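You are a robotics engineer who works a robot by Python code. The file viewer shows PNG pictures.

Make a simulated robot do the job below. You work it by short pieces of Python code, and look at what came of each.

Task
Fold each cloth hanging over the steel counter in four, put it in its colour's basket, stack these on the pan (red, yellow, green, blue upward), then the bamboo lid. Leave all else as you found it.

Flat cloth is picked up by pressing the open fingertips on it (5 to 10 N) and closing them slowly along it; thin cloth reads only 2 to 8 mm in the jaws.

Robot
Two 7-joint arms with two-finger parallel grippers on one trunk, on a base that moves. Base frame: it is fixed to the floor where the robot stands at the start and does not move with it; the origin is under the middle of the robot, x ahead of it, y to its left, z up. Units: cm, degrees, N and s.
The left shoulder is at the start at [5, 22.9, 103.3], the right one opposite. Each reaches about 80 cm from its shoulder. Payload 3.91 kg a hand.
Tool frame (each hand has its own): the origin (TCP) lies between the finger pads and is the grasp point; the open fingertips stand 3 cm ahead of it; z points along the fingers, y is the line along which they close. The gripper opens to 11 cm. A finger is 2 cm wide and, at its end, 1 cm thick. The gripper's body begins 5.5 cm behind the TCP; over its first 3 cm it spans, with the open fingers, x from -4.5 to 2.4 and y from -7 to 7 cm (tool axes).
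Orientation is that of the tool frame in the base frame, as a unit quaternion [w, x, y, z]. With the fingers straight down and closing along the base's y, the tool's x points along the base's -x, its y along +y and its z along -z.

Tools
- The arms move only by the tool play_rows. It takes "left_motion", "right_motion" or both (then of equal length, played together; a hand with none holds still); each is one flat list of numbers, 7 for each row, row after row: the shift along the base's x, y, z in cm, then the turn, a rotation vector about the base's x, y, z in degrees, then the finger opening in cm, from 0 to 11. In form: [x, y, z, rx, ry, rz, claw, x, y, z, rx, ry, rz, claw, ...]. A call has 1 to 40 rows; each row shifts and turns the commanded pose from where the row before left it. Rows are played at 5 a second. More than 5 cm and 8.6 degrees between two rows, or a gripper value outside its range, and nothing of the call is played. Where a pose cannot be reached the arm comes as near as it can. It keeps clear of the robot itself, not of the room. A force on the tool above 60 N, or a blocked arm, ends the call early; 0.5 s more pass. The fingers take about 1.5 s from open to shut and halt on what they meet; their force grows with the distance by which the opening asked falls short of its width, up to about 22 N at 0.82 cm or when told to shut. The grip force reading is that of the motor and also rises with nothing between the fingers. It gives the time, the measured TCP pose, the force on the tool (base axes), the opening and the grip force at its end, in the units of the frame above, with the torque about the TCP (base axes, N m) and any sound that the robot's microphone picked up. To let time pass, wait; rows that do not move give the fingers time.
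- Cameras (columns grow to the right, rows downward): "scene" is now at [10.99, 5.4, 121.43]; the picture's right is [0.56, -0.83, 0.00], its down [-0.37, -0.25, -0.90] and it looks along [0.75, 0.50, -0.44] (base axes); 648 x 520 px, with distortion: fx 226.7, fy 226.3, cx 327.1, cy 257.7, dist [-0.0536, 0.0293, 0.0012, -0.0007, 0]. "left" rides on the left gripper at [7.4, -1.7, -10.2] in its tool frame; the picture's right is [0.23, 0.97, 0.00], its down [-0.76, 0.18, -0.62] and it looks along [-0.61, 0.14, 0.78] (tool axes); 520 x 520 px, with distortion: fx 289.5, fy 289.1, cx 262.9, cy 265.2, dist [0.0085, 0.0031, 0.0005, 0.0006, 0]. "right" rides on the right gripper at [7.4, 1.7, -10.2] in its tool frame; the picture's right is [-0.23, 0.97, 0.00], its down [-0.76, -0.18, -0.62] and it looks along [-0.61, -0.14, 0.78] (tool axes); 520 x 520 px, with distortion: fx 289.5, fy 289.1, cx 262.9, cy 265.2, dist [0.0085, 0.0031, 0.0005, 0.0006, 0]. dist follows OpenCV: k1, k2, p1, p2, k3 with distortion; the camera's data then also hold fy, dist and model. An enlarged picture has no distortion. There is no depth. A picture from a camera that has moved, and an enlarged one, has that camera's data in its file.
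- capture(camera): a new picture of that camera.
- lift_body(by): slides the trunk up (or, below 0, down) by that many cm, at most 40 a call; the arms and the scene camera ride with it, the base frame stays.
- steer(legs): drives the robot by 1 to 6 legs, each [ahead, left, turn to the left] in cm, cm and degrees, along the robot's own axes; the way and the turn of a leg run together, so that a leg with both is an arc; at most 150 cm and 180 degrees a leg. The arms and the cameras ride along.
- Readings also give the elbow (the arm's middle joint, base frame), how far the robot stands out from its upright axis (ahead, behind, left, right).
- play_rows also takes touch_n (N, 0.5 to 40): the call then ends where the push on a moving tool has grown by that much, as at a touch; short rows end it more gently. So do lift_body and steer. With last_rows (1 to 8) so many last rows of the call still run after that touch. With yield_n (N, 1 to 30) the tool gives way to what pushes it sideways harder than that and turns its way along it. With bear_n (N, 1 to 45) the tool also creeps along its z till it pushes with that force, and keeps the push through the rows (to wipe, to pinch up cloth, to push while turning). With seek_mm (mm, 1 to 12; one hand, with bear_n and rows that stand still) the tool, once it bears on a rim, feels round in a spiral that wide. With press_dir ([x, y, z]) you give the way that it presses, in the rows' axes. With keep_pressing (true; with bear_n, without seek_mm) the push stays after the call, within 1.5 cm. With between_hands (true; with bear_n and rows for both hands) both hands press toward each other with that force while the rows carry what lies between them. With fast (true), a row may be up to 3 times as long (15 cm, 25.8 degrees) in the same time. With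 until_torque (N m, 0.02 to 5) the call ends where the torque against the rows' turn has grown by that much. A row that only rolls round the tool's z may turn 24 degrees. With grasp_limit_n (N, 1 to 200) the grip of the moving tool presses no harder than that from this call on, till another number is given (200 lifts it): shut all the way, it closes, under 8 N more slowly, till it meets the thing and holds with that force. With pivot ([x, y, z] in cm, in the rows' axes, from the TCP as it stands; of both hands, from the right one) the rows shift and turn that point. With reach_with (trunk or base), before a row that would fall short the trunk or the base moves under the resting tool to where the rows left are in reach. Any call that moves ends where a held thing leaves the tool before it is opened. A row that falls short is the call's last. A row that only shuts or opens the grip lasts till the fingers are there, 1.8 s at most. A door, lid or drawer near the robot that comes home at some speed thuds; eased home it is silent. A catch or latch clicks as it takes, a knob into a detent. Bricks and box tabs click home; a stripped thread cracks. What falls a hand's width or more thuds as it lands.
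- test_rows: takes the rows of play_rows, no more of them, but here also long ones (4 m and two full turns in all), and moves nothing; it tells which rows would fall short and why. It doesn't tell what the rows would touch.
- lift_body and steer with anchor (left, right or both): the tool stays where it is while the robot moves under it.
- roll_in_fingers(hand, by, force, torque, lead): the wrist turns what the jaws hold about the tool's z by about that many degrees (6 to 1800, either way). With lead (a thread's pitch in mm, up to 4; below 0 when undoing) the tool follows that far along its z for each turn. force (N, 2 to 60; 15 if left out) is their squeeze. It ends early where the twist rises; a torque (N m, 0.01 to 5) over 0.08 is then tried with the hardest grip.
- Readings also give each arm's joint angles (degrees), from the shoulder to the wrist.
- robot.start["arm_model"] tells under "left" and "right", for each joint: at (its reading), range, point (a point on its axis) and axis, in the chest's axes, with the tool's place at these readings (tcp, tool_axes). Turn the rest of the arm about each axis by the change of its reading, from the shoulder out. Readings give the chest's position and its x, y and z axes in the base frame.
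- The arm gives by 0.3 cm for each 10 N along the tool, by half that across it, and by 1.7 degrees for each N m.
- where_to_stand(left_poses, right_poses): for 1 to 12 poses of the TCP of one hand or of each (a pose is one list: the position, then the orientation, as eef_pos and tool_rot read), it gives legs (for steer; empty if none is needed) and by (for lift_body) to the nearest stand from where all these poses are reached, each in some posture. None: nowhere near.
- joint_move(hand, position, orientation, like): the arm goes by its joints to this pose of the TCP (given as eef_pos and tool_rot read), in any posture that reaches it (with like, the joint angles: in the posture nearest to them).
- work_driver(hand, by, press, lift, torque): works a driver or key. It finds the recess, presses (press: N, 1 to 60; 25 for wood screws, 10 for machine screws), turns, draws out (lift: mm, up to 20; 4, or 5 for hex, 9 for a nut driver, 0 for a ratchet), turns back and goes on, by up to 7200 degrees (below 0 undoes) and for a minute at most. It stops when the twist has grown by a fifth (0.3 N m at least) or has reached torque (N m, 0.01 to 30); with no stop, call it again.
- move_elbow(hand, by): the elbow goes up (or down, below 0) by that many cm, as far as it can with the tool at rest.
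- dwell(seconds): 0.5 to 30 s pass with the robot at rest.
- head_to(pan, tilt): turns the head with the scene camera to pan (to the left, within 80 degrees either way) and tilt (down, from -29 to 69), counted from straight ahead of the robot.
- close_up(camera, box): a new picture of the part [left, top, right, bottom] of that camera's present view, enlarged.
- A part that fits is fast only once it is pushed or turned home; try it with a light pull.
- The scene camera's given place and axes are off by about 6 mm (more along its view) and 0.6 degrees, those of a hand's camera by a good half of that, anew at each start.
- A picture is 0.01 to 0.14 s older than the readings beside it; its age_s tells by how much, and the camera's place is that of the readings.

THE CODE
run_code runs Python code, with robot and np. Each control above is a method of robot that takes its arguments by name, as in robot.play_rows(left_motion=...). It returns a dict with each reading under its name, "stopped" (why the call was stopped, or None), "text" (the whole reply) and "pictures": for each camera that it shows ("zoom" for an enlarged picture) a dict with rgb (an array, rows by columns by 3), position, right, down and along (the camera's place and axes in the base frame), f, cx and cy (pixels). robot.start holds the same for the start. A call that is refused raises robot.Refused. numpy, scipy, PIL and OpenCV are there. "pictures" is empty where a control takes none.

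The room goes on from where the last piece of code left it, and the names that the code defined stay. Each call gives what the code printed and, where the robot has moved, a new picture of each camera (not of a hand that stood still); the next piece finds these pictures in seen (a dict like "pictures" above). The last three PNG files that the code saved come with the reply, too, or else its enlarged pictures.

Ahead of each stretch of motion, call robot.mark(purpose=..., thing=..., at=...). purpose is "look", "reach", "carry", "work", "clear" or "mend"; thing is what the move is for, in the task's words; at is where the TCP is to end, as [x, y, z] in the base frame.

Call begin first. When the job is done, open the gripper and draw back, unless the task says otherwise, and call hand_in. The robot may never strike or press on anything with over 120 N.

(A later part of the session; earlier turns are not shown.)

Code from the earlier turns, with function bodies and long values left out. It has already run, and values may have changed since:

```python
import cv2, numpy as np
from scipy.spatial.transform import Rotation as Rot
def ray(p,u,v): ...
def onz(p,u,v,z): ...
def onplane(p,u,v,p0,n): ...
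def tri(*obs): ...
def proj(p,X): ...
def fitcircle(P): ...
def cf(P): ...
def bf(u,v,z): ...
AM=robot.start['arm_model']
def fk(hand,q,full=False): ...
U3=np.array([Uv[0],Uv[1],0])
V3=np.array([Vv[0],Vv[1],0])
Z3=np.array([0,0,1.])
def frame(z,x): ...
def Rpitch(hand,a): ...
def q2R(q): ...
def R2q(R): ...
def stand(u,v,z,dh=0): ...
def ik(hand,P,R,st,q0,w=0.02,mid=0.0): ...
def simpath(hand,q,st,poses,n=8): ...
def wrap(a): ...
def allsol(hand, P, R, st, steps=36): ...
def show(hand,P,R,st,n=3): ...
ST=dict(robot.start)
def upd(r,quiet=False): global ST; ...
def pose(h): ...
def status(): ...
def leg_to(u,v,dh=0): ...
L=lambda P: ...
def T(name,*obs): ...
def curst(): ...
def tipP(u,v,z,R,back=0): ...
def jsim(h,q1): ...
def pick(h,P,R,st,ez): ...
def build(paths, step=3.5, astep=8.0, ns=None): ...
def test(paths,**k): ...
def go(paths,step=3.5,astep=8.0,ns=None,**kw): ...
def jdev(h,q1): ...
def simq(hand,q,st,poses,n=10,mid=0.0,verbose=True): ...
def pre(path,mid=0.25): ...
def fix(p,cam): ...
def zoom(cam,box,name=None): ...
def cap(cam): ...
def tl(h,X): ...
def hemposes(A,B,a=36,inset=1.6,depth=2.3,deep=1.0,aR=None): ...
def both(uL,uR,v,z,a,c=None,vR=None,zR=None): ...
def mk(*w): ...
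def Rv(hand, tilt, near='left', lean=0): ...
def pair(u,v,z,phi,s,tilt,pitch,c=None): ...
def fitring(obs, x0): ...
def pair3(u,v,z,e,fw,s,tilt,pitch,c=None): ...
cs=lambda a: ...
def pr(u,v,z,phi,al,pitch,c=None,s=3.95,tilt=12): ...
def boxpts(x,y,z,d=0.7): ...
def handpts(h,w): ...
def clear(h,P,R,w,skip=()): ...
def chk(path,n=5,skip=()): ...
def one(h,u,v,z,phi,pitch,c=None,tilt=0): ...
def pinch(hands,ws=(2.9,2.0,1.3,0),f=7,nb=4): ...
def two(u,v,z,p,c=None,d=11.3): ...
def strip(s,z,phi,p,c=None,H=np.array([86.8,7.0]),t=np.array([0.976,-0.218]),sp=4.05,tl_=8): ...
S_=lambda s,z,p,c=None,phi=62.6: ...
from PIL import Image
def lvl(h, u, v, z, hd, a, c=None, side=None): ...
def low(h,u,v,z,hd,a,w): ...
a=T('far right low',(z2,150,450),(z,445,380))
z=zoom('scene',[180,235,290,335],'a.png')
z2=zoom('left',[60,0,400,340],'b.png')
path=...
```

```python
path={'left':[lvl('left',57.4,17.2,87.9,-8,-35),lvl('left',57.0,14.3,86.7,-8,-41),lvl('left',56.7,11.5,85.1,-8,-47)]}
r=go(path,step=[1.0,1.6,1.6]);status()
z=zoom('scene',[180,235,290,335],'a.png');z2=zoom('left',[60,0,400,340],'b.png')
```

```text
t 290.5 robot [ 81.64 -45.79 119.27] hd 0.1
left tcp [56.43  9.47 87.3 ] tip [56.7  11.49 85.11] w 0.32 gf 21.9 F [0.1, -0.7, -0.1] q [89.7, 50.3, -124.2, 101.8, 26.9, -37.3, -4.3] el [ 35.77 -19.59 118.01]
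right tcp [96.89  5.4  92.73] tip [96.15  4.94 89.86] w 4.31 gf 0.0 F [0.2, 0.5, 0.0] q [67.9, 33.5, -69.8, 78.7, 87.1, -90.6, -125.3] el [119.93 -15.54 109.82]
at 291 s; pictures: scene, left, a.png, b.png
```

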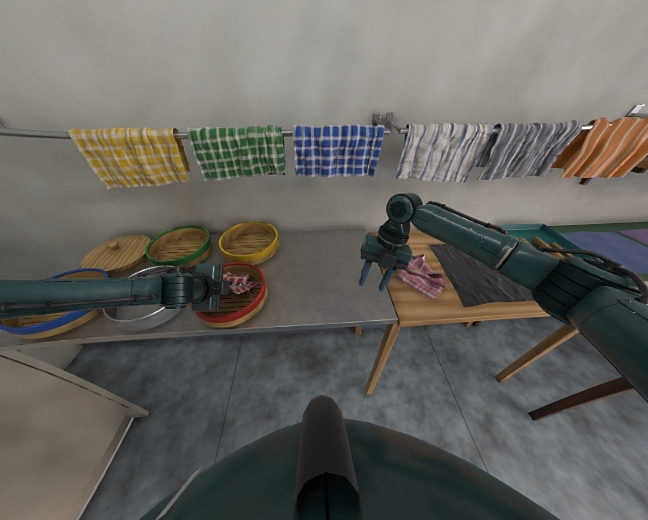

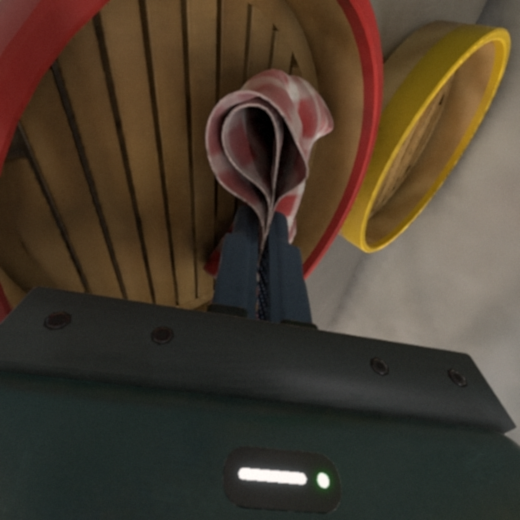

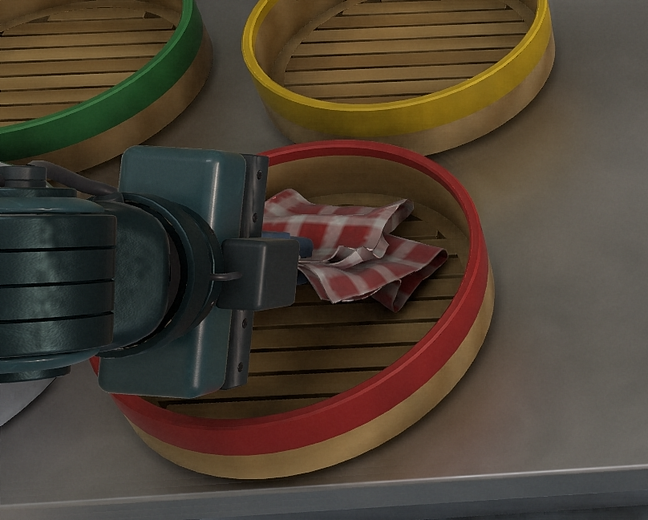

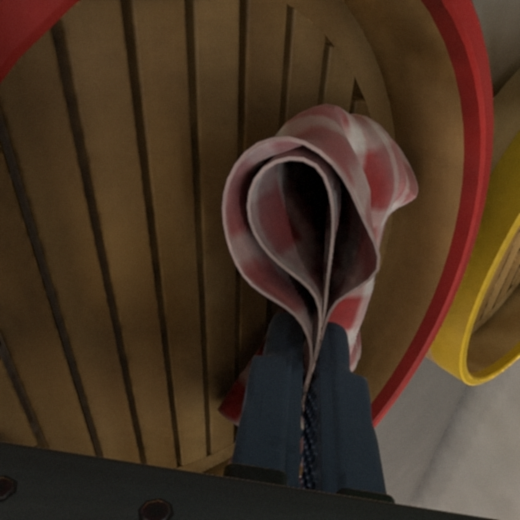

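```python
T('tucked',(z2,220,410),(z,398,310))
for n,p,zz in[('tuck',(398,310),81.4),('fold',(447,251),83),('upper far',(412,200),83),('apex',(290,189),83),('near right',(333,303),85)]: print(n,cf(onz(z,*p,zz)))
z=zoom('scene',[215,262,265,302],'a.png')
```

```text
tucked [61.66 10.22 81.74] [0.06, 0.06]
tuck [61.54 10.42 81.4 ]
fold [64.22 13.41 83.  ]
upper far [61.38 17.84 83.  ]
apex [53.53 19.35 83.  ]
near right [59.26  8.17 85.  ]
at 291 s; pictures: a.png
```

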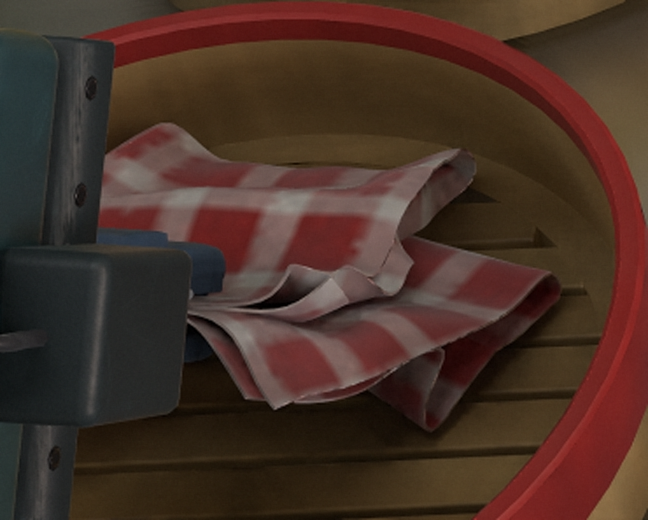

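```python
path={'left':[lvl('left',58,14,91,-8,-30),lvl('left',61,18.5,94,-8,-14),lvl('left',63,20.5,93,-8,-12),lvl('left',62.6,19.6,90.3,-8,-15)]}
pre(path);chk(path)
robot.mark(purpose='mend',thing='red cloth',at=L(lvl('left',56.3,8.4,82.8,-8,-52)[0]))
r=go(path,step=[3,3,2,1.5]);status()
z=zoom('scene',[200,235,290,315],'a.png');z2=zoom('left',[60,0,400,340],'b.png')
```

```text
left [  80.   55. -110.  106.    3.  -42.    6.] 0.0 elbow [ 34.27 -21.68 115.3 ] min z 115.3
  left [  70.   49. -100.   98.  -21.  -45.   18.] 0.0 elbow [ 36.68 -20.07 111.32] min z 111.3
  left [ 66.  43. -97.  92. -24. -45.  19.] 0.0 elbow [ 38.92 -18.69 109.38] min z 109.4
  left [ 64.  43. -96.  91. -23. -43.  18.] 0.0 elbow [ 38.83 -19.24 108.4 ] min z 108.4
left [((5.4, 'top'), (1.3, 'red')), ((6.6, 'red'), (4.2, 'red')), ((6.2, 'red'), (3.1, 'red')), ((3.6, 'red'), (1.6, 'red'))]
t 292.7 robot [ 81.64 -45.79 119.21] hd 0.1
left tcp [62.13 16.77 90.96] tip [62.53 19.64 90.18] w 0.32 gf 21.9 F [-0.6, -0.5, -0.5] q [70.4, 42.2, -105.9, 90.9, -23.2, -45.4, 24.5] el [ 39.16 -17.95 110.6 ]
right tcp [96.87  5.35 92.68] tip [96.13  4.89 89.81] w 4.31 gf 0.0 F [-0.2, 0.2, -0.1] q [67.8, 33.5, -69.8, 78.7, 87.1, -90.6, -125.3] el [119.91 -15.51 109.69]
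at 293 s; pictures: scene, left, a.png, b.png
```

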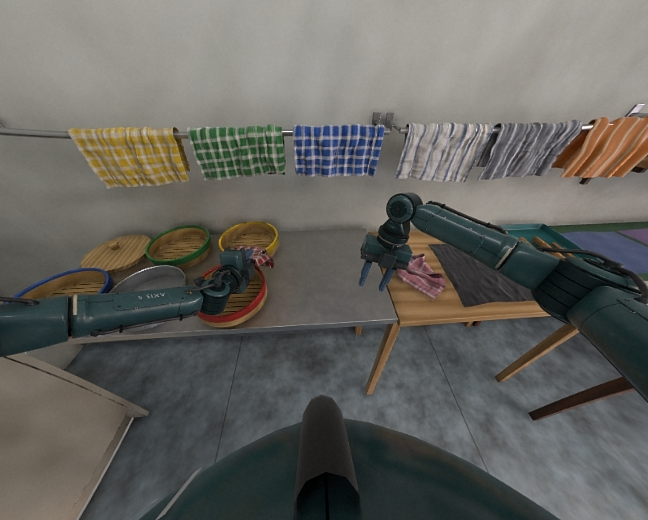

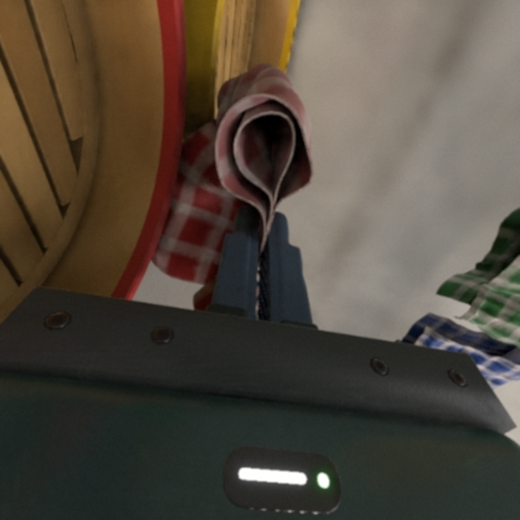

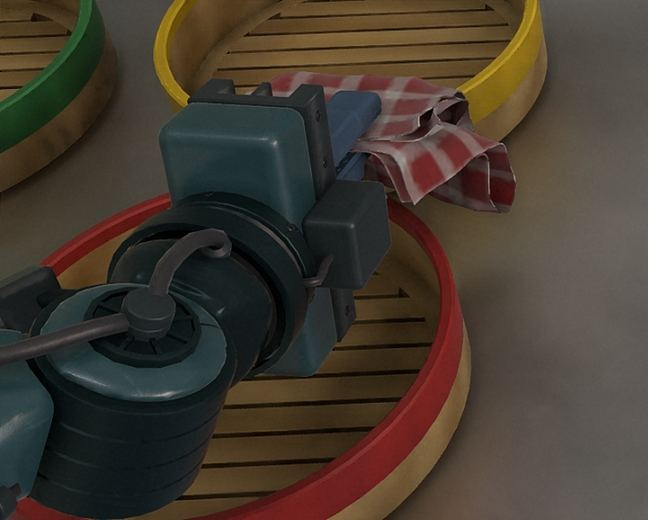

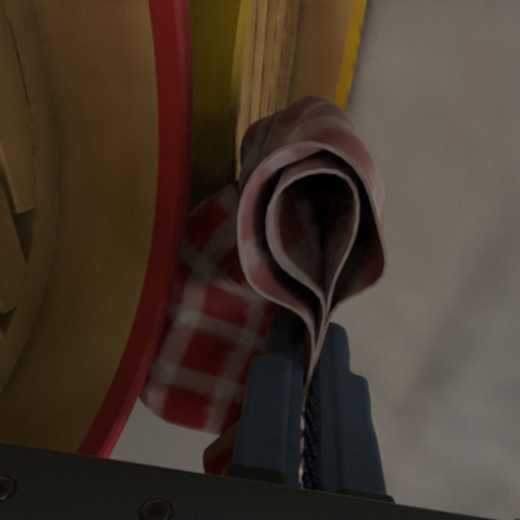

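```python
path={'left':[lvl('left',61.8,18.4,88.4,-8,-29),lvl('left',59.3,14,86.4,-8,-42),lvl('left',57.3,10.5,84.4,-8,-49)]}
chk(path)
r=go(path,step=[1.5,2,1.8]);status()
z=zoom('scene',[205,255,275,311],'a.png');z2=zoom('left',[60,0,400,340],'b.png')
```

```text
left [((1.8, 'red'), (1.8, 'red')), ((1.8, 'red'), (1.6, 'red')), ((3.6, 'top'), (0.6, 'red'))]
t 295.1 robot [ 81.64 -45.79 119.31] hd 0.1
left tcp [57.1   8.47 86.74] tip [57.38 10.41 84.47] w 0.32 gf 22.2 F [-0.3, -0.8, 0.1] q [89.6, 49.9, -124.4, 102.8, 29.3, -38.2, -5.4] el [ 35.94 -19.44 117.97]
right tcp [96.87  5.35 92.67] tip [96.13  4.89 89.8 ] w 4.31 gf 0.0 F [-0.1, 0.2, -0.1] q [67.8, 33.5, -69.8, 78.6, 87.0, -90.5, -125.4] el [119.91 -15.51 109.79]
at 295 s; pictures: scene, left, a.png, b.png
```

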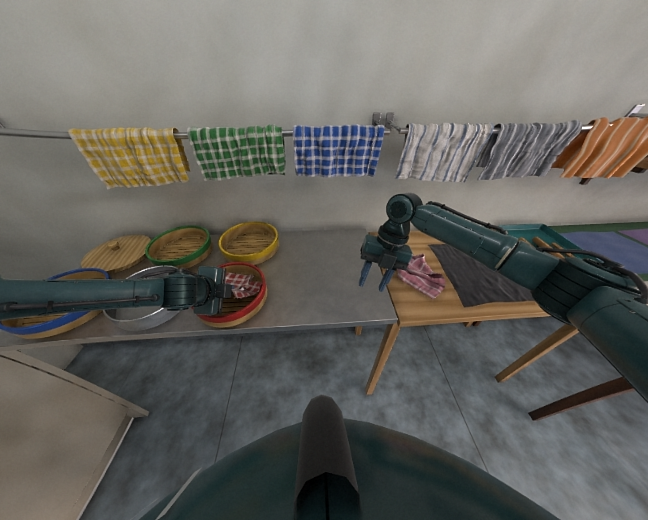

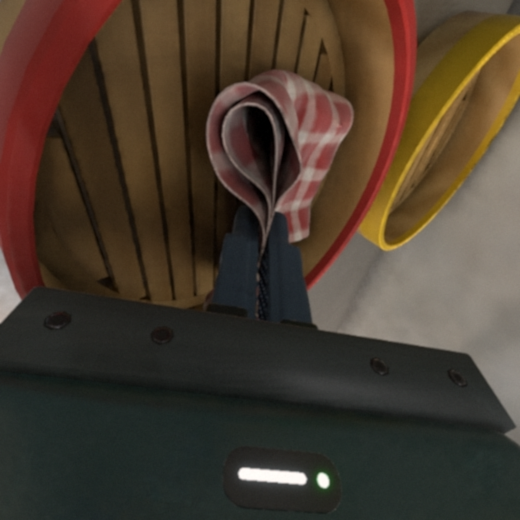

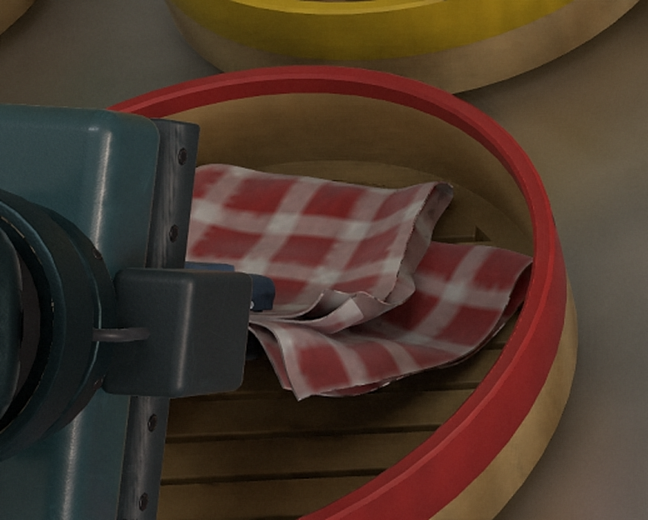

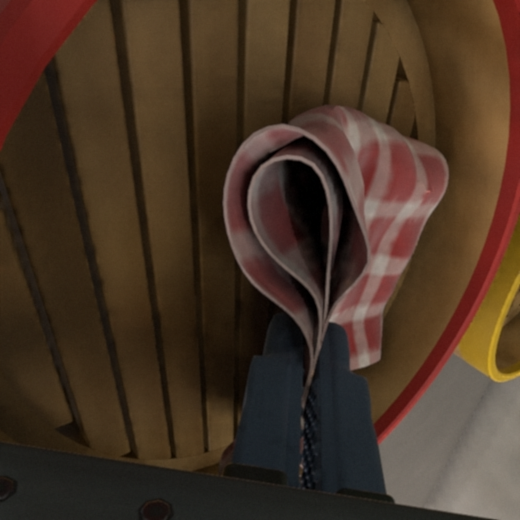

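```python
P,R,_=lvl('left',56.3,8.3,82.7,-8,-52)
r=go({'left':[(P,R,None)]},step=1.5)
robot.mark(purpose='clear',thing='red cloth',at=L(P-9*R[:,2]))
path={'left':[(P,R,1.8),(P-2.5*R[:,2]-0.6*V3,R,2.0),(P-5*R[:,2]-1.0*V3,R,2.2),(P-10*R[:,2]-1.0*V3,R,3)]}
chk(path)
r=go(path,step=[1,1.5,1.5,3],ns=[3,0,0,0]);status()
z=zoom('scene',[180,250,280,330],'a.png');z2=zoom('left',[60,0,400,340],'b.png')
```

```text
left [((1.5, 'top'), (1.1, 'red')), ((1.1, 'red'), (1.7, 'red')), ((0.8, 'red'), (4.5, 'red')), ((1.1, 'red'), (7.7, 'red'))]
t 298.5 robot [ 81.64 -45.79 119.05] hd 0.1
left tcp [55.25 -0.63 92.91] tip [55.5   1.2  90.54] w 3.04 gf 0.1 F [-0.2, -0.4, 0.0] q [98.8, 67.6, -124.4, 126.8, 36.0, -49.8, -15.0] el [ 30.53 -27.24 120.01]
right tcp [96.87  5.36 92.66] tip [96.13  4.91 89.79] w 4.31 gf 0.0 F [0.0, 0.2, -0.3] q [68.0, 33.5, -69.7, 78.8, 87.2, -90.8, -125.3] el [119.93 -15.54 109.6 ]
at 298 s; pictures: scene, left, a.png, b.png
```

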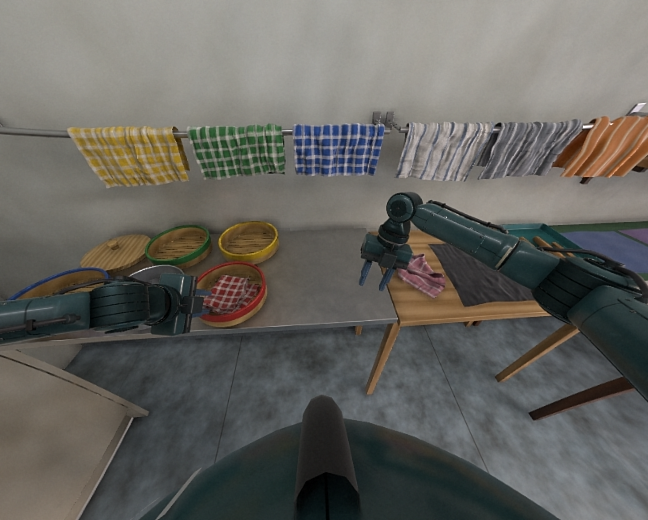

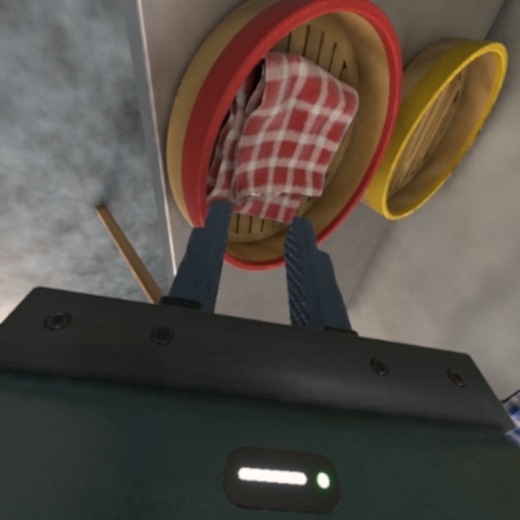

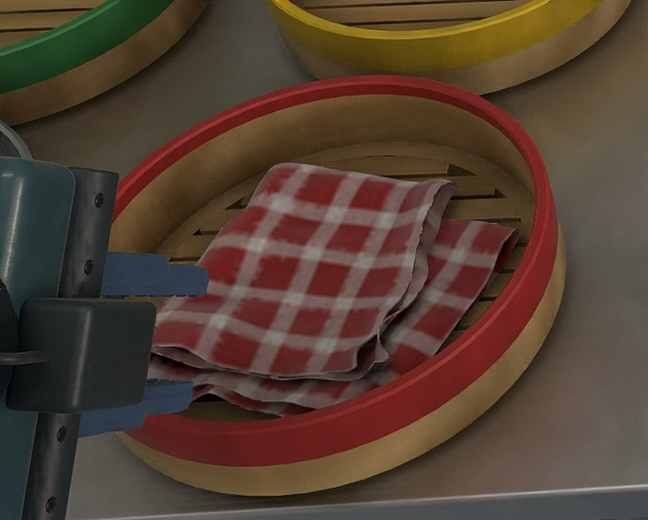

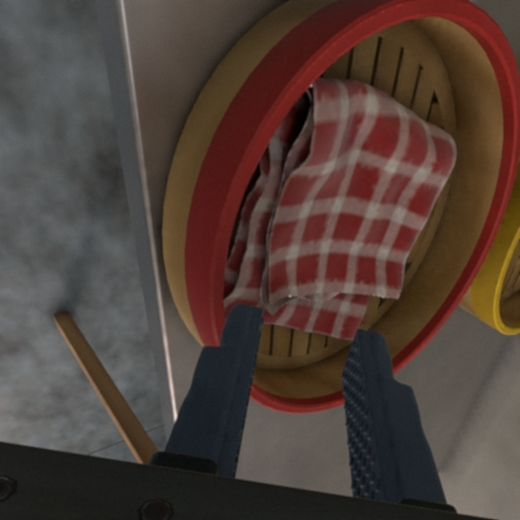

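```python
zb0=zoom('scene',[280,105,410,195],'a.png')
print(AM['left']['range'],AM['right']['range'])
def lvr(h,u,v,z,hd,a,roll,c=None):
    P,R,_=lvl(h,u,v,z,hd,a);R=Rot.from_rotvec(R[:,2]*np.radians(roll)).as_matrix()@R
    return (P,R,c)
def far(u,v,z,pitch=-95,tilt=0,c=None,phi=90): return one('right',u,v,z,phi,pitch,c,tilt)
def simboth(qs,st,wl,wr):
    o={}
    for h,w in(('left',wl),('right',wr)):
        o[h]=simq(h,qs[h],st,[x[:2] for x in w],mid=0.25)
    return o
q0={h:ST[h+'_joint angles'] for h in('left','right')}
for (su,sv,sz) in [(84,-46,115)]:
    st=stand(su,sv,sz)
    W=[both(78.8,99,10,106,20),both(78.8,99,20,108,41),both(78.8,99,14,133,0),both(76,96.7,-3,104,-10),both(76,96.7,5,91,-40),both(76,96.7,13,90,-50),both(76,96.7,3.5,85,-40),both(76,96.7,-0.7,81.3,-8)]
    wl=[w[0] for w in W]+[lvl('left',75.8,-4,79.5,0,0),lvl('left',75.8,-0.6,80,0,3),lvr('left',80,-0.6,88,0,0,50),lvr('left',86.5,-0.6,91.5,0,0,90),lvr('left',93,-0.6,88,0,0,130),lvr('left',97.2,-0.6,81.5,0,0,180),lvr('left',95,-4,79.5,-10,0,180)]
    wr=[w[1] for w in W]+[both(76,95,-4,86,-20)[1],far(80,6,87,tilt=-10),far(75.5,7.3,80,tilt=-10),far(86.5,7.3,91,tilt=-10),far(97,7.3,81,-80,tilt=-10)]
    simboth(q0,st,wl,wr)
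```

```text
[[-66.0, 170.0], [-23.0, 147.0], [-147.0, 147.0], [2.0, 144.0], [-164.0, 164.0], [-115.0, 115.0], [-172.0, 172.0]] [[-66.0, 170.0], [-23.0, 147.0], [-147.0, 147.0], [2.0, 144.0], [-164.0, 164.0], [-115.0, 115.0], [-172.0, 172.0]]
  left [  78.   23. -109.  109.  -37.  -96.   17.] 0.0 elbow [ 50.53 -12.51 108.53] min z 108.5
  left [  74.   13. -107.   70.  -57.  -86.   37.] 0.0 elbow [ 56.01 -11.68 106.09] min z 106.1
  left [107.  23. -76. 102.  22. -84. -16.] 0.0 elbow [ 50.61 -13.15 123.9 ] min z 107.8
  left [  72.   29.  -95.  143.  -11. -114.   -0.] 0.02 elbow [ 47.78 -14.35 106.19] min z 106.2
  left [ 66.  32. -85. 120.  19. -89.  -5.] 0.0 elbow [ 46.23 -15.95 104.21] min z 104.2
  left [ 71.  27. -80.  97.  36. -79. -19.] 0.0 elbow [ 48.81 -13.94 105.98] min z 104.4
  left [ 60.  32. -90. 117.  10. -85.  -1.] 0.0 elbow [ 46.29 -17.38 101.31] min z 101.3
  left [  44.   29. -105.  109.  -44.  -91.   17.] 0.0 elbow [ 47.72 -21.84  94.53] min z 94.5
  left [  35.   28. -105.  103.  -60.  -93.   20.] 0.0 elbow [ 48.26 -25.23  91.52] min z 91.5
  left [ 34.  28. -98.  98. -62. -87.  21.] 0.0 elbow [ 48.54 -25.53  91.17] min z 91.2
  left [ 41.  24. -97. 111. -52. -93. -44.] 0.0 elbow [ 50.34 -22.03  92.88] min z 91.3
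  left [ 45.  12. -97. 108. -46. -99. -89.] 0.0 elbow [ 56.67 -19.28  93.24] min z 92.8
  left [  45.   -1. -101.   91.  -45.  -99. -123.] 0.0 elbow [ 63.49 -19.39  92.82] min z 92.8
  left [  43.  -12. -109.   69.  -41.  -96. -161.] 0.0 elbow [ 69.32 -21.04  92.66] min z 92.7
  left [  41.   -2. -112.   81.  -48.  -92. -160.] 0.0 elbow [ 63.89 -21.13  91.29] min z 91.3
  right [  4.  -4. -13. 117. -46. -15. -52.] 0.01 elbow [104.2  -36.71  84.36] min z 84.4
  right [ 27. -22.  13.  78. -37.  31. -75.] 0.0 elbow [ 95.85 -26.29  89.97] min z 84.6
  right [ 65.  -5. -11. 110.  -9. -86. -82.] 0.0 elbow [103.69 -12.28 103.6 ] min z 88.4
  right [  5.   7. -37. 143. -36. -75. -61.] 2.38 elbow [109.67 -36.55  84.38] min z 84.4
  right [ 15.   5. -24. 124. -10. -89. -67.] 1.57 elbow [108.54 -31.33  85.53] min z 84.4
  right [ 31.   2. -21. 101.  -1. -92. -69.] 0.0 elbow [107.51 -23.22  89.53] min z 85.8
  right [  8.  11. -28. 121. -12. -79. -60.] 0.0 elbow [111.75 -35.14  84.88] min z 84.9
  right [-17.  12. -29. 113. -70. -33. -17.] 0.0 elbow [112.28 -48.19  85.26] min z 84.6
  right [-14.  14. -37. 130. -44. -56. -43.] 0.0 elbow [113.43 -46.94  85.22] min z 85.2
  right [  57.   -7.  -53.   70.   30. -109. -128.] 0.0 elbow [101.36 -14.63  99.55] min z 84.9
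  right [  60.  -15.  -62.   49.   34.  -92. -126.] 0.0 elbow [ 97.26 -15.08 100.85] min z 99.6
  right [  66.    6.  -59.   78.   48. -109. -124.] 0.0 elbow [108.56 -12.23 103.41] min z 100.8
  right [  52.   30.  -57.   88.   56.  -85. -134.] 0.0 elbow [120.89 -18.56  98.7 ] min z 98.7
at 298 s; pictures: a.png
```

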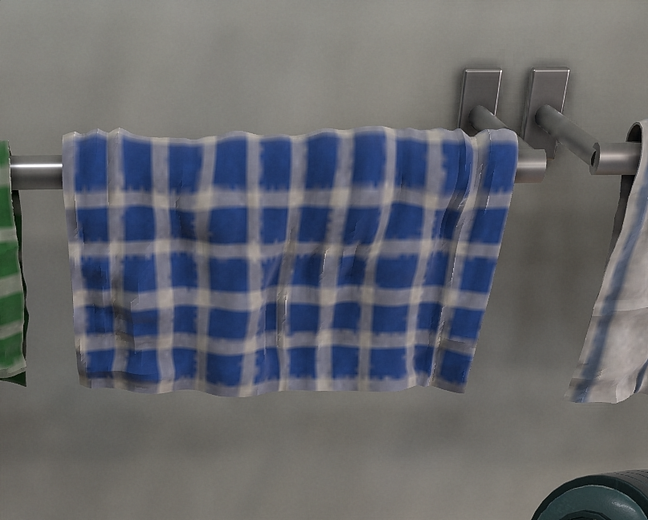

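```python
A=cf(onplane(zb0,80,387,bf(0,30,0),V3));B=cf(onplane(zb0,464,393,bf(0,30,0),V3));print(A,B)
def jpath(h,q1,target,n=4,c=None):
    st=curst();q0=np.array(ST[h+'_joint angles']);P0,R0=pose(h);o=[]
    W=lambda q:(st[1]@fk(h,q)[0]+st[0],st[1]@fk(h,q)[1])
    e0=P0-W(q0)[0];e1=target[0]-W(q1)[0]
    for k in range(1,n):
        s=k/n;P,R=W(q0+(np.array(q1)-q0)*s);o.append((P+e0*(1-s)+e1*s,R,None))
    o.append(target);return o
PL,RL,PR,RR=hemposes(A,B,a=41)
STD=(87.5,-37);sh=bf(81.64,-45.79,0)-bf(*STD,0)
tL=(PL-6*RL[:,2]+sh,RL,4.0);tR=(PR-6*RR[:,2]+sh,RR,4.0)
st=curst()
for h,t in(('left',tL),('right',tR)):
    print(h,cf(t[0]+3*t[1][:,2]));show(h,t[0],t[1],st)
    x=pick(h,t[0],t[1],st,108);print(x);jsim(h,x[1])
```

```text
[ 77.58  30.   109.52] [100.29  30.   108.54]
left [ 73.25  17.68 107.82]
   1 17 [(30, [30, 7, -39, 75, 58, 47, -141], [56, -24, 93]), (27, [34, 11, -48, 75, 68, 52, -145], [54, -22, 94]), (27, [69, 19, -107, 75, 116, 88, -143], [50, -13, 108])]
   -1 16 [(43, [50, 20, -77, 75, -87, -71, 32], [50, -17, 100]), (41, [44, 18, -67, 75, -95, -64, 32], [51, -19, 98]), (38, [56, 21, -87, 75, -79, -77, 33], [50, -16, 103])]
(np.float64(26.67694345077321), array([  69.01,   19.15, -107.21,   74.66,  -63.72,  -88.32,   36.54]), array([ 50.22, -12.9 , 107.78]))
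  tip [55.43  1.2  90.55] wrist [ 53.62 -12.24 107.88] elbow [ 30.55 -27.24 119.98]
  tip [53.89  6.59 91.33] wrist [ 54.77  -9.49 106.32] elbow [ 32.13 -24.31 119.43]
  tip [53.7  11.55 93.05] wrist [ 56.33  -6.95 104.66] elbow [ 34.02 -21.59 118.5 ]
  tip [54.86 15.73 95.44] wrist [ 58.3   -4.68 102.9 ] elbow [ 36.19 -19.16 117.22]
  tip [57.24 18.82 98.2 ] wrist [ 60.63  -2.73 101.06] elbow [ 38.61 -17.06 115.66]
  tip [ 60.57  20.6  101.05] wrist [63.29 -1.15 99.15] elbow [ 41.25 -15.36 113.86]
  tip [ 64.55  20.97 103.74] wrist [66.22  0.03 97.22] elbow [ 44.09 -14.08 111.9 ]
  tip [ 68.87  19.96 106.05] wrist [69.35  0.77 95.3 ] elbow [ 47.1  -13.26 109.85]
  tip [ 73.26  17.68 107.83] wrist [72.63  1.07 93.41] elbow [ 50.23 -12.9  107.78]
right [ 92.76  17.68 106.97]
   1 17 [(32, [29, 9, -39, 75, 60, 50, -137], [108, -24, 93]), (32, [33, 14, -48, 75, 69, 55, -140], [110, -23, 94]), (30, [56, 23, -87, 75, 102, 80, -142], [115, -16, 103])]
   -1 15 [(43, [43, 20, -67, 75, -93, -67, 37], [113, -20, 98]), (42, [50, 22, -77, 75, -85, -73, 37], [114, -18, 100]), (40, [38, 17, -57, 75, -102, -61, 38], [112, -21, 96])]
(np.float64(23.865198399724036), array([  68.64,   21.09, -108.14,   74.7 ,  -62.31,  -91.13,   42.42]), array([113.77, -13.32, 107.68]))
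  tip [96.11  4.91 89.83] wrist [101.52   8.27 110.89] elbow [119.92 -15.48 109.61]
  tip [100.82   8.19  86.48] wrist [ 99.73   7.82 108.45] elbow [119.14 -15.12 109.33]
  tip [105.21  11.8   85.73] wrist [ 98.09   7.21 106.03] elbow [118.37 -14.79 109.07]
  tip [108.35  15.47  87.36] wrist [ 96.62   6.44 103.64] elbow [117.59 -14.48 108.81]
  tip [109.51  18.74  90.84] wrist [ 95.34   5.54 101.29] elbow [116.82 -14.2  108.56]
  tip [108.3   21.07  95.41] wrist [94.24  4.54 99.  ] elbow [116.05 -13.95 108.32]
  tip [104.76  21.93 100.18] wrist [93.34  3.44 96.77] elbow [115.28 -13.71 108.09]
  tip [ 99.31  20.88 104.29] wrist [92.63  2.28 94.62] elbow [114.52 -13.51 107.88]
  tip [ 92.74  17.68 106.97] wrist [92.13  1.08 92.55] elbow [113.76 -13.32 107.67]
at 298 s; pictures: none, as the robot has not moved
```

```python
def jpath2(h,q1,target,n=4,k=0.4,lift=0):
    o=jpath(h,q1,target,n);P0,R0=pose(h);a=P0+3*R0[:,2];b=target[0]+3*target[1][:,2];out=[]
    for i,(P,R,c) in enumerate(o[:-1]):
        s=(i+1)/n;l=a+(b-a)*s;t=l+k*(P+3*R[:,2]-l)+lift*np.sin(np.pi*s)*Z3;out.append((t-3*R[:,2],R,c))
    return out+[target]
qL=pick('left',tL[0],tL[1],st,108)[1];qR=pick('right',tR[0],tR[1],st,108)[1]
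path={'left':jpath2('left',qL,tL,4,0.3),'right':jpath2('right',qR,tR,4,0.45)}
for h in path: print([cf(P+3*R[:,2]).round(0).tolist() for P,R,c in path[h]])
pre(path);chk(path);r=test(path)
```

```text
[[58.0, 7.0, 94.0], [62.0, 12.0, 99.0], [68.0, 16.0, 104.0], [73.0, 18.0, 108.0]]
[[100.0, 10.0, 90.0], [101.0, 15.0, 95.0], [99.0, 18.0, 102.0], [93.0, 18.0, 107.0]]
  left [  88.   54. -116.  124.   11.  -72.   -1.] 0.0 elbow [ 34.68 -20.82 117.57] min z 117.6
  left [  80.   42. -112.  114.  -15.  -84.    5.] 0.0 elbow [ 39.23 -16.86 113.94] min z 113.9
  left [  73.   32. -109.   98.  -41.  -87.   16.] 0.0 elbow [ 43.93 -14.66 110.29] min z 110.3
  left [  68.   19. -106.   75.  -65.  -88.   36.] 0.0 elbow [ 50.11 -13.09 107.41] min z 107.4
  right [ 76.  27. -84.  84.  57. -97. -75.] 0.0 elbow [116.59 -12.95 112.14] min z 109.9
  right [  77.   20.  -96.   86.   22. -105.  -34.] 0.0 elbow [113.28 -11.76 111.92] min z 111.9
  right [  73.   19. -105.   83.  -19. -104.   -0.] 0.0 elbow [112.45 -12.15 109.73] min z 109.7
  right [  70.   21. -110.   75.  -61.  -92.   43.] 0.0 elbow [113.58 -13.04 108.22] min z 108.2
left [((4.0, 'red'), (8.0, 'red')), ((8.5, 'red'), (6.8, 'red')), ((11.4, 'red'), (7.0, 'red')), ((12.9, 'red'), (4.6, 'red'))]
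right [((9.3, 'top'), (16.3, 'top')), ((10.5, 'top'), (13.8, 'top')), ((13.6, 'top'), (11.7, 'top')), ((16.9, 'top'), (6.3, 'top'))]
28 rows: every row is in reach
at 298 s; pictures: scene
```

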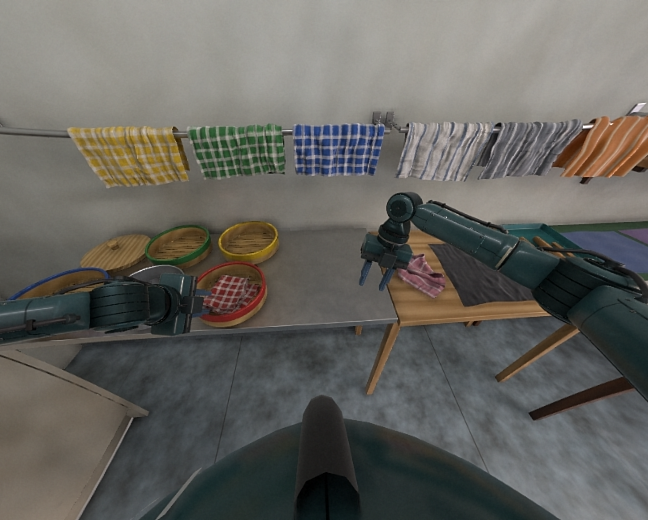

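```python
robot.mark(purpose='reach',thing='blue cloth',at=L(PL))
r=go(path,astep=8.4);status()
l1=cap('left');r1=cap('right')
r=upd(robot.steer(legs=[leg_to(*STD)]));status()
zl=zoom('left',[130,40,390,300],'b.png');zr=zoom('right',[130,40,390,300],'c.png');zb=zoom('scene',[250,95,410,215],'a.png')
```

```text
t 304.6 robot [ 81.64 -45.79 119.29] hd 0.1
left tcp [ 73.06  15.3  105.88] tip [ 73.14  17.56 107.85] w 3.88 gf 0.0 F [-1.2, -1.1, -0.1] q [75.8, 16.4, -119.1, 74.7, -54.2, -94.8, 40.9] el [ 51.54 -11.59 110.92]
right tcp [ 92.69  15.43 105.08] tip [ 92.76  17.69 107.05] w 4.01 gf 0.0 F [-0.2, 0.0, -0.4] q [71.0, 20.2, -112.5, 74.4, -59.2, -93.3, 43.9] el [113.32 -12.85 108.91]
t 306.0 robot [ 87.38 -36.93 119.27] hd -0.5
left tcp [ 79.17  24.28 105.83] tip [ 79.28  26.55 107.8 ] w 3.88 gf 0.1 F [-1.5, -1.2, -0.3] q [75.8, 16.4, -119.3, 74.5, -54.4, -94.7, 40.8] el [ 57.44  -2.57 110.89]
right tcp [ 98.8   24.33 105.04] tip [ 98.88  26.6  107.  ] w 4.01 gf 0.1 F [0.0, -0.1, -0.4] q [71.0, 20.2, -112.5, 74.3, -59.0, -93.2, 43.8] el [119.34  -4.08 108.91]
at 306 s; pictures: scene, right, left, b.png, c.png, a.png
```

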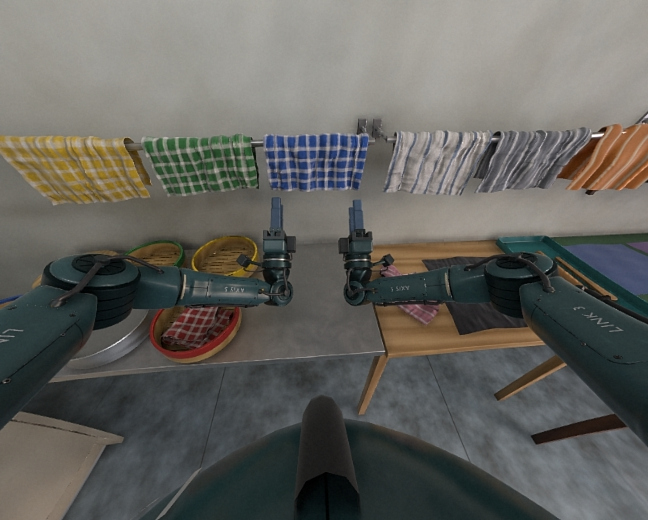

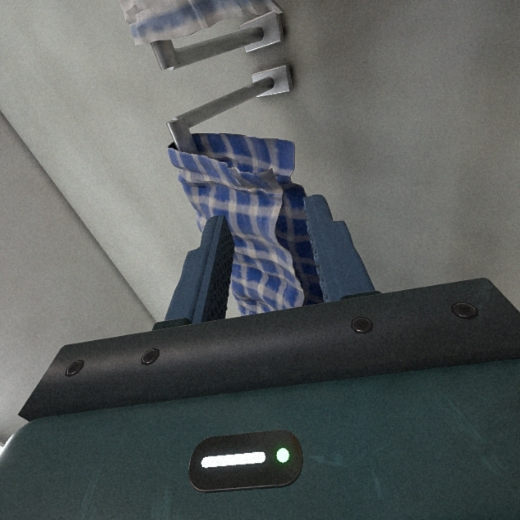

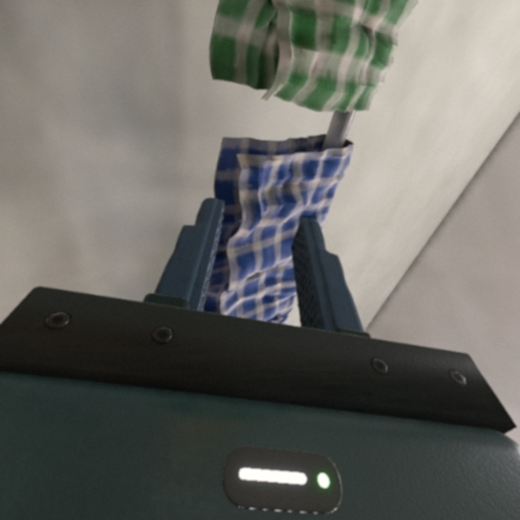

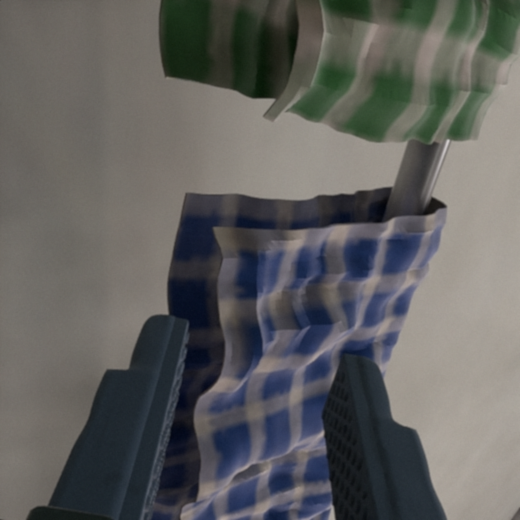

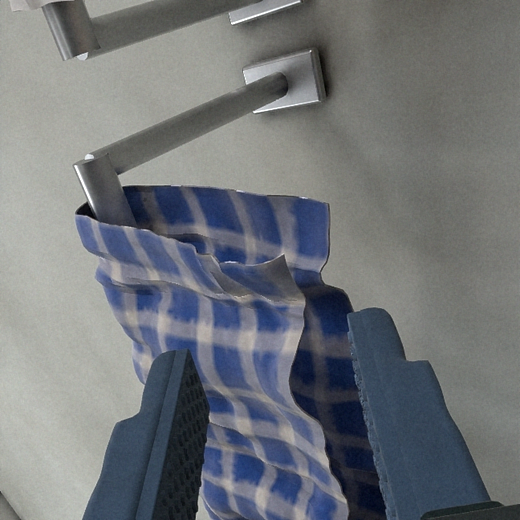

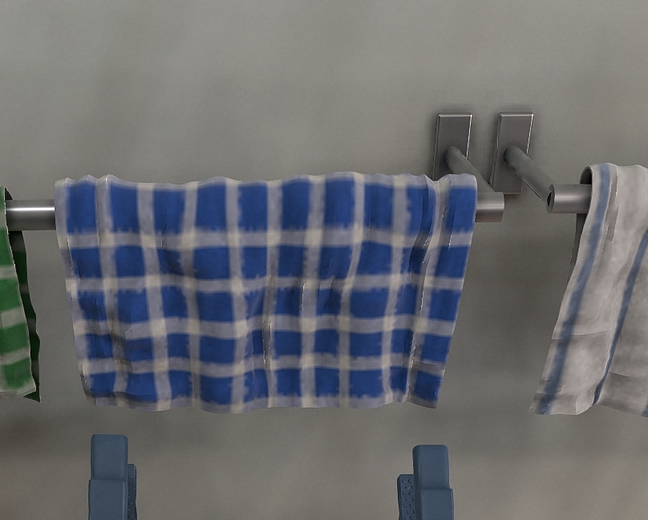

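```python
A=T('FL',(zl,214,227),(zb,86,403));B=T('FR',(zr,284,254),(zb,436,408))
for u in(76.8,77.3,77.8): print('BL',cf(onplane(zl,186,193,bf(u,0,0),U3)))
for u in(100,100.6,101.2): print('BR',cf(onplane(zr,329,204,bf(u,0,0),U3)))
print('front hem L',[cf(onplane(zl,*p,bf(u,0,0),U3)).round(1).tolist() for p,u in(((222,260),A[0]+1),((219,300),A[0]+2),((222,350),A[0]+3.4))])
print('front hem R',[cf(onplane(zr,*p,bf(u,0,0),U3)).round(1).tolist() for p,u in(((295,280),B[0]-0.8),((305,303),B[0]-1.6),((298,345),B[0]-3))])
def crop(p,box,s,name):
    im=Image.fromarray(p['rgb']).crop(box);im.resize((im.width*s,im.height*s),Image.LANCZOS).save(name)
print(proj(l1,bf(*A)),proj(r1,bf(*B)))
a=proj(l1,bf(*A))[0].astype(int);b=proj(r1,bf(*B))[0].astype(int)
bl=(a[0]-50,a[1]-50,a[0]+50,a[1]+50);br=(b[0]-50,b[1]-50,b[0]+50,b[1]+50);print(bl,br)
crop(l1,bl,5,'a.png');crop(r1,br,5,'b.png')
```

```text
FL [ 77.42  30.82 109.25] [0.01, 0.01]
FR [100.32  29.75 108.69] [0.17, 0.17]
BL [ 76.8   31.78 108.83]
BL [ 77.3   33.07 109.81]
BL [ 77.8   34.35 110.78]
BR [100.    35.14 111.23]
BR [100.6   33.39 109.78]
BR [101.2   31.64 108.33]
front hem L [[78.4, 30.7, 109.6], [79.4, 30.2, 109.3], [80.8, 29.5, 109.2]]
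front hem R [[99.5, 30.1, 108.9], [98.7, 30.2, 108.8], [97.3, 29.9, 109.3]]
[[164.04 183.83]] [[342.    9.7]]
(np.int64(114), np.int64(133), np.int64(214), np.int64(233)) (np.int64(291), np.int64(-41), np.int64(391), np.int64(59))
at 306 s; pictures: a.png, b.png
```

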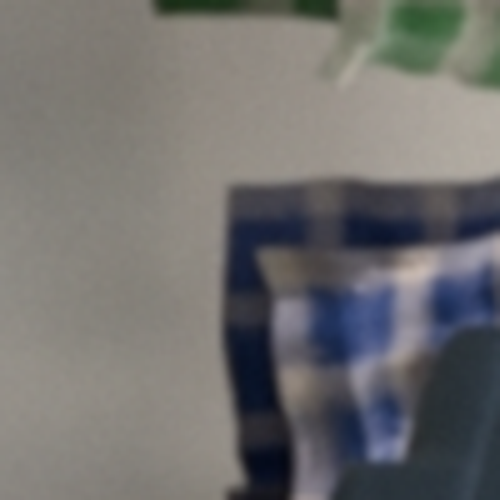

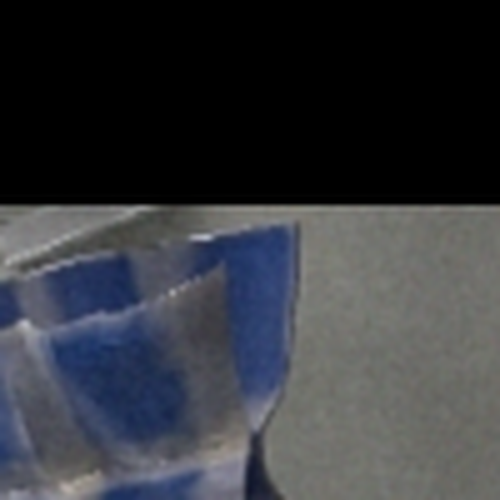

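```python
f=lambda b,x,y:(b[0]+x/5-0.5,b[1]+y/5-0.5)
T('FL',(zl,214,227),(l1,*f(bl,255,247)));T('BL',(zl,186,193),(l1,*f(bl,229,186)))
T('FR',(zr,284,254),(r1,*f(br,224,261)));T('BR',(zr,329,204),(r1,*f(br,299,222)))
# where the fingers are seen against the model
for h,z_ in(('left',zl),('right',zr)):
    P,R=pose(h);w=ST[h+'_gripper_width']
    print(h,[proj(z_,P+R@np.array([x,s*w/2,3])).round().tolist() for s in(-1,1) for x in(1,-1)])
```

```text
FL [ 77.52  31.19 109.5 ] [0.07, 0.07]
BL [ 77.48  33.58 110.18] [0.03, 0.03]
FR [100.34  30.15 109.28] [0.11, 0.11]
BR [100.53  33.71 110.17] [0.11, 0.11]
left [[[190.0, 318.0]], [[178.0, 386.0]], [[342.0, 350.0]], [[319.0, 413.0]]]
right [[[187.0, 348.0]], [[210.0, 411.0]], [[344.0, 315.0]], [[355.0, 383.0]]]
at 306 s; pictures: none, as the robot has not moved
```

```python
PL,RL,PR,RR=hemposes((77.45,30.6,109.45),(100.3,30.3,109.0),a=41,deep=0.75,inset=1.5)
robot.mark(purpose='reach',thing='blue cloth',at=L(PL))
path={'left':[(PL-2.8*RL[:,2],RL,4.3),(PL,RL,4.3)],'right':[(PR-2.8*RR[:,2],RR,4.3),(PR,RR,4.3)]}
r=go(path,step=[2.2,1.5])
zl=zoom('left',[180,120,360,300],'b.png');zr=zoom('right',[170,120,350,300],'c.png');status()
```

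```text
t 307.4 robot [ 87.41 -36.89 119.28] hd -0.5
left tcp [ 78.95  29.06 109.76] tip [ 79.    31.32 111.73] w 4.18 gf 0.0 F [-1.3, -1.0, 0.0] q [78.6, 14.4, -115.5, 66.4, -52.1, -86.5, 44.7] el [ 58.6   -1.9  112.41]
right tcp [ 98.81  28.83 109.36] tip [ 98.88  31.1  111.32] w 4.31 gf 0.1 F [-0.4, 0.1, -0.4] q [75.0, 18.4, -109.4, 68.1, -56.6, -85.2, 44.8] el [118.43  -3.03 110.9 ]
at 307 s; pictures: scene, right, left, b.png, c.png
```

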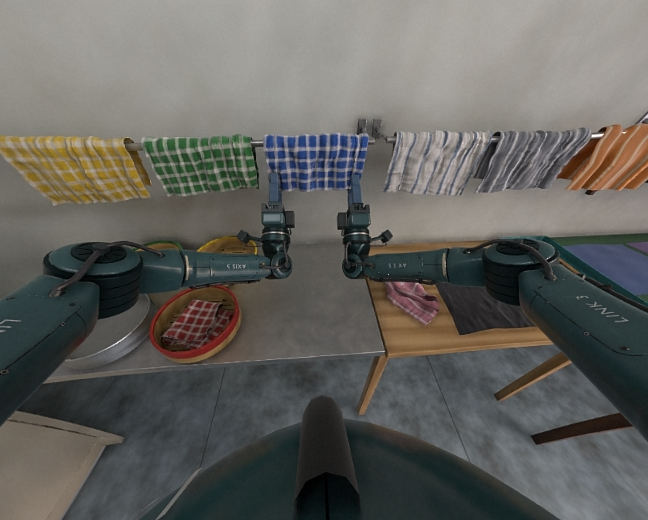

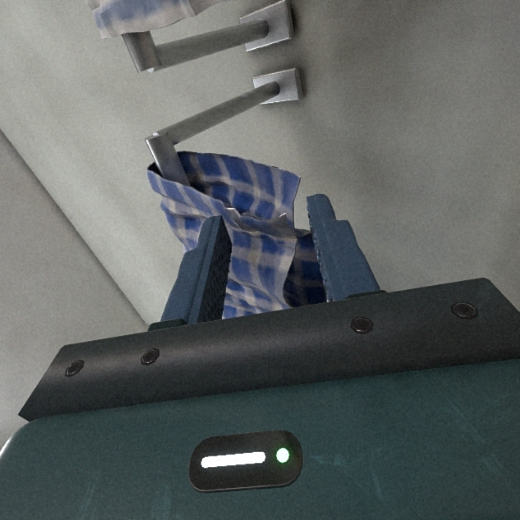

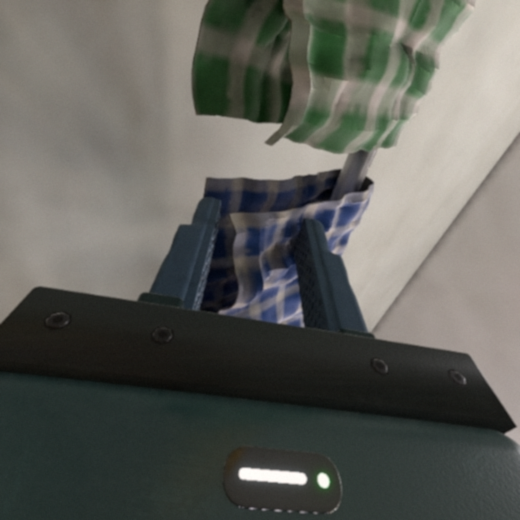

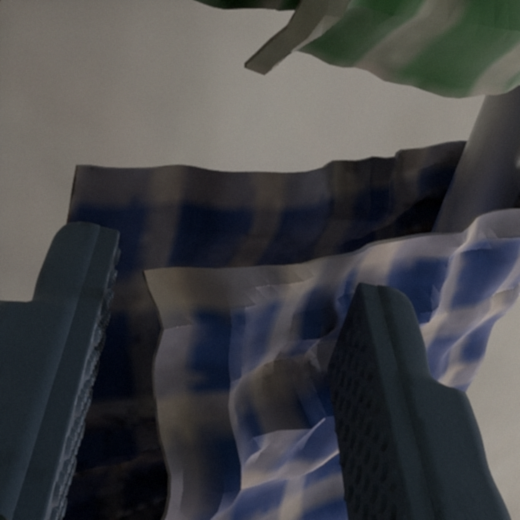

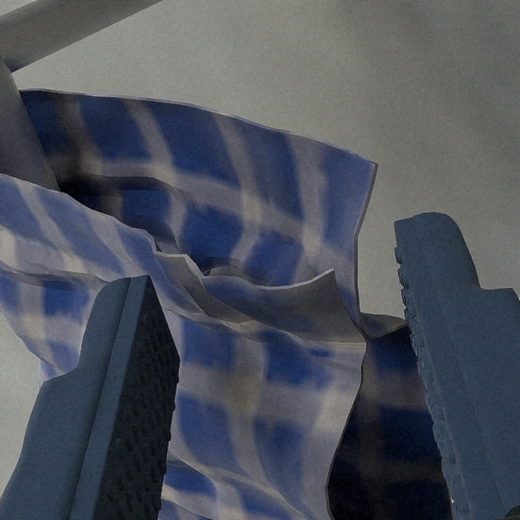

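```python
def intool(h,pic,px,x):
    P,R=pose(h);return (R.T@(onplane(pic,*px,P+R[:,0]*x,R[:,0])-P)).round(2)
print(intool('left',zl,(145,270),1.5),intool('left',zl,(158,340),0.5),intool('right',zr,(333,269),1.5),intool('right',zr,(366,345),0.))
r=go({'left':[(None,None,0)],'right':[(None,None,0)]},ns=[1]);status()
robot.mark(purpose='carry',thing='blue cloth',at=L(both(76,96.7,13,90,-50)[0][0]))
r=go(mk(both(78.9,99.0,24.8,115,25,zR=114.8)),step=3);status()
zl=zoom('left',[130,40,390,300],'b.png');zr=zoom('right',[130,40,390,300],'c.png')
```

```text
[ 1.5  -1.58  0.75] [ 0.5  -1.2   0.53] [1.5  1.15 0.9 ] [0.   1.41 0.99]
t 308.4 robot [ 87.41 -36.89 119.28] hd -0.5
left tcp [ 78.95  29.06 109.76] tip [ 79.    31.32 111.73] w 0.18 gf 22.5 F [-1.3, -1.1, -0.2] q [78.6, 14.5, -115.5, 66.5, -52.1, -86.5, 44.6] el [ 58.6   -1.9  112.41]
right tcp [ 98.79  28.84 109.36] tip [ 98.86  31.09 111.34] w 0.95 gf 21.7 F [-0.4, 0.1, -0.4] q [74.9, 18.2, -109.4, 67.6, -57.0, -85.4, 45.1] el [118.28  -3.1  110.83]
t 309.6 robot [ 87.41 -36.89 119.22] hd -0.5
left tcp [ 78.87  22.06 113.73] tip [ 78.88  24.78 115.  ] w 0.18 gf 22.1 F [-0.5, -1.2, -0.2] q [87.7, 26.9, -112.2, 102.2, -35.2, -88.5, 25.5] el [ 52.21  -3.17 117.3 ]
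right tcp [ 98.96  21.98 113.53] tip [ 98.95  24.71 114.79] w 0.95 gf 22.4 F [0.0, 0.1, -0.4] q [83.9, 32.9, -107.8, 104.3, -39.6, -83.9, 24.0] el [125.65  -5.08 115.69]
at 310 s; pictures: scene, right, left, b.png, c.png
```

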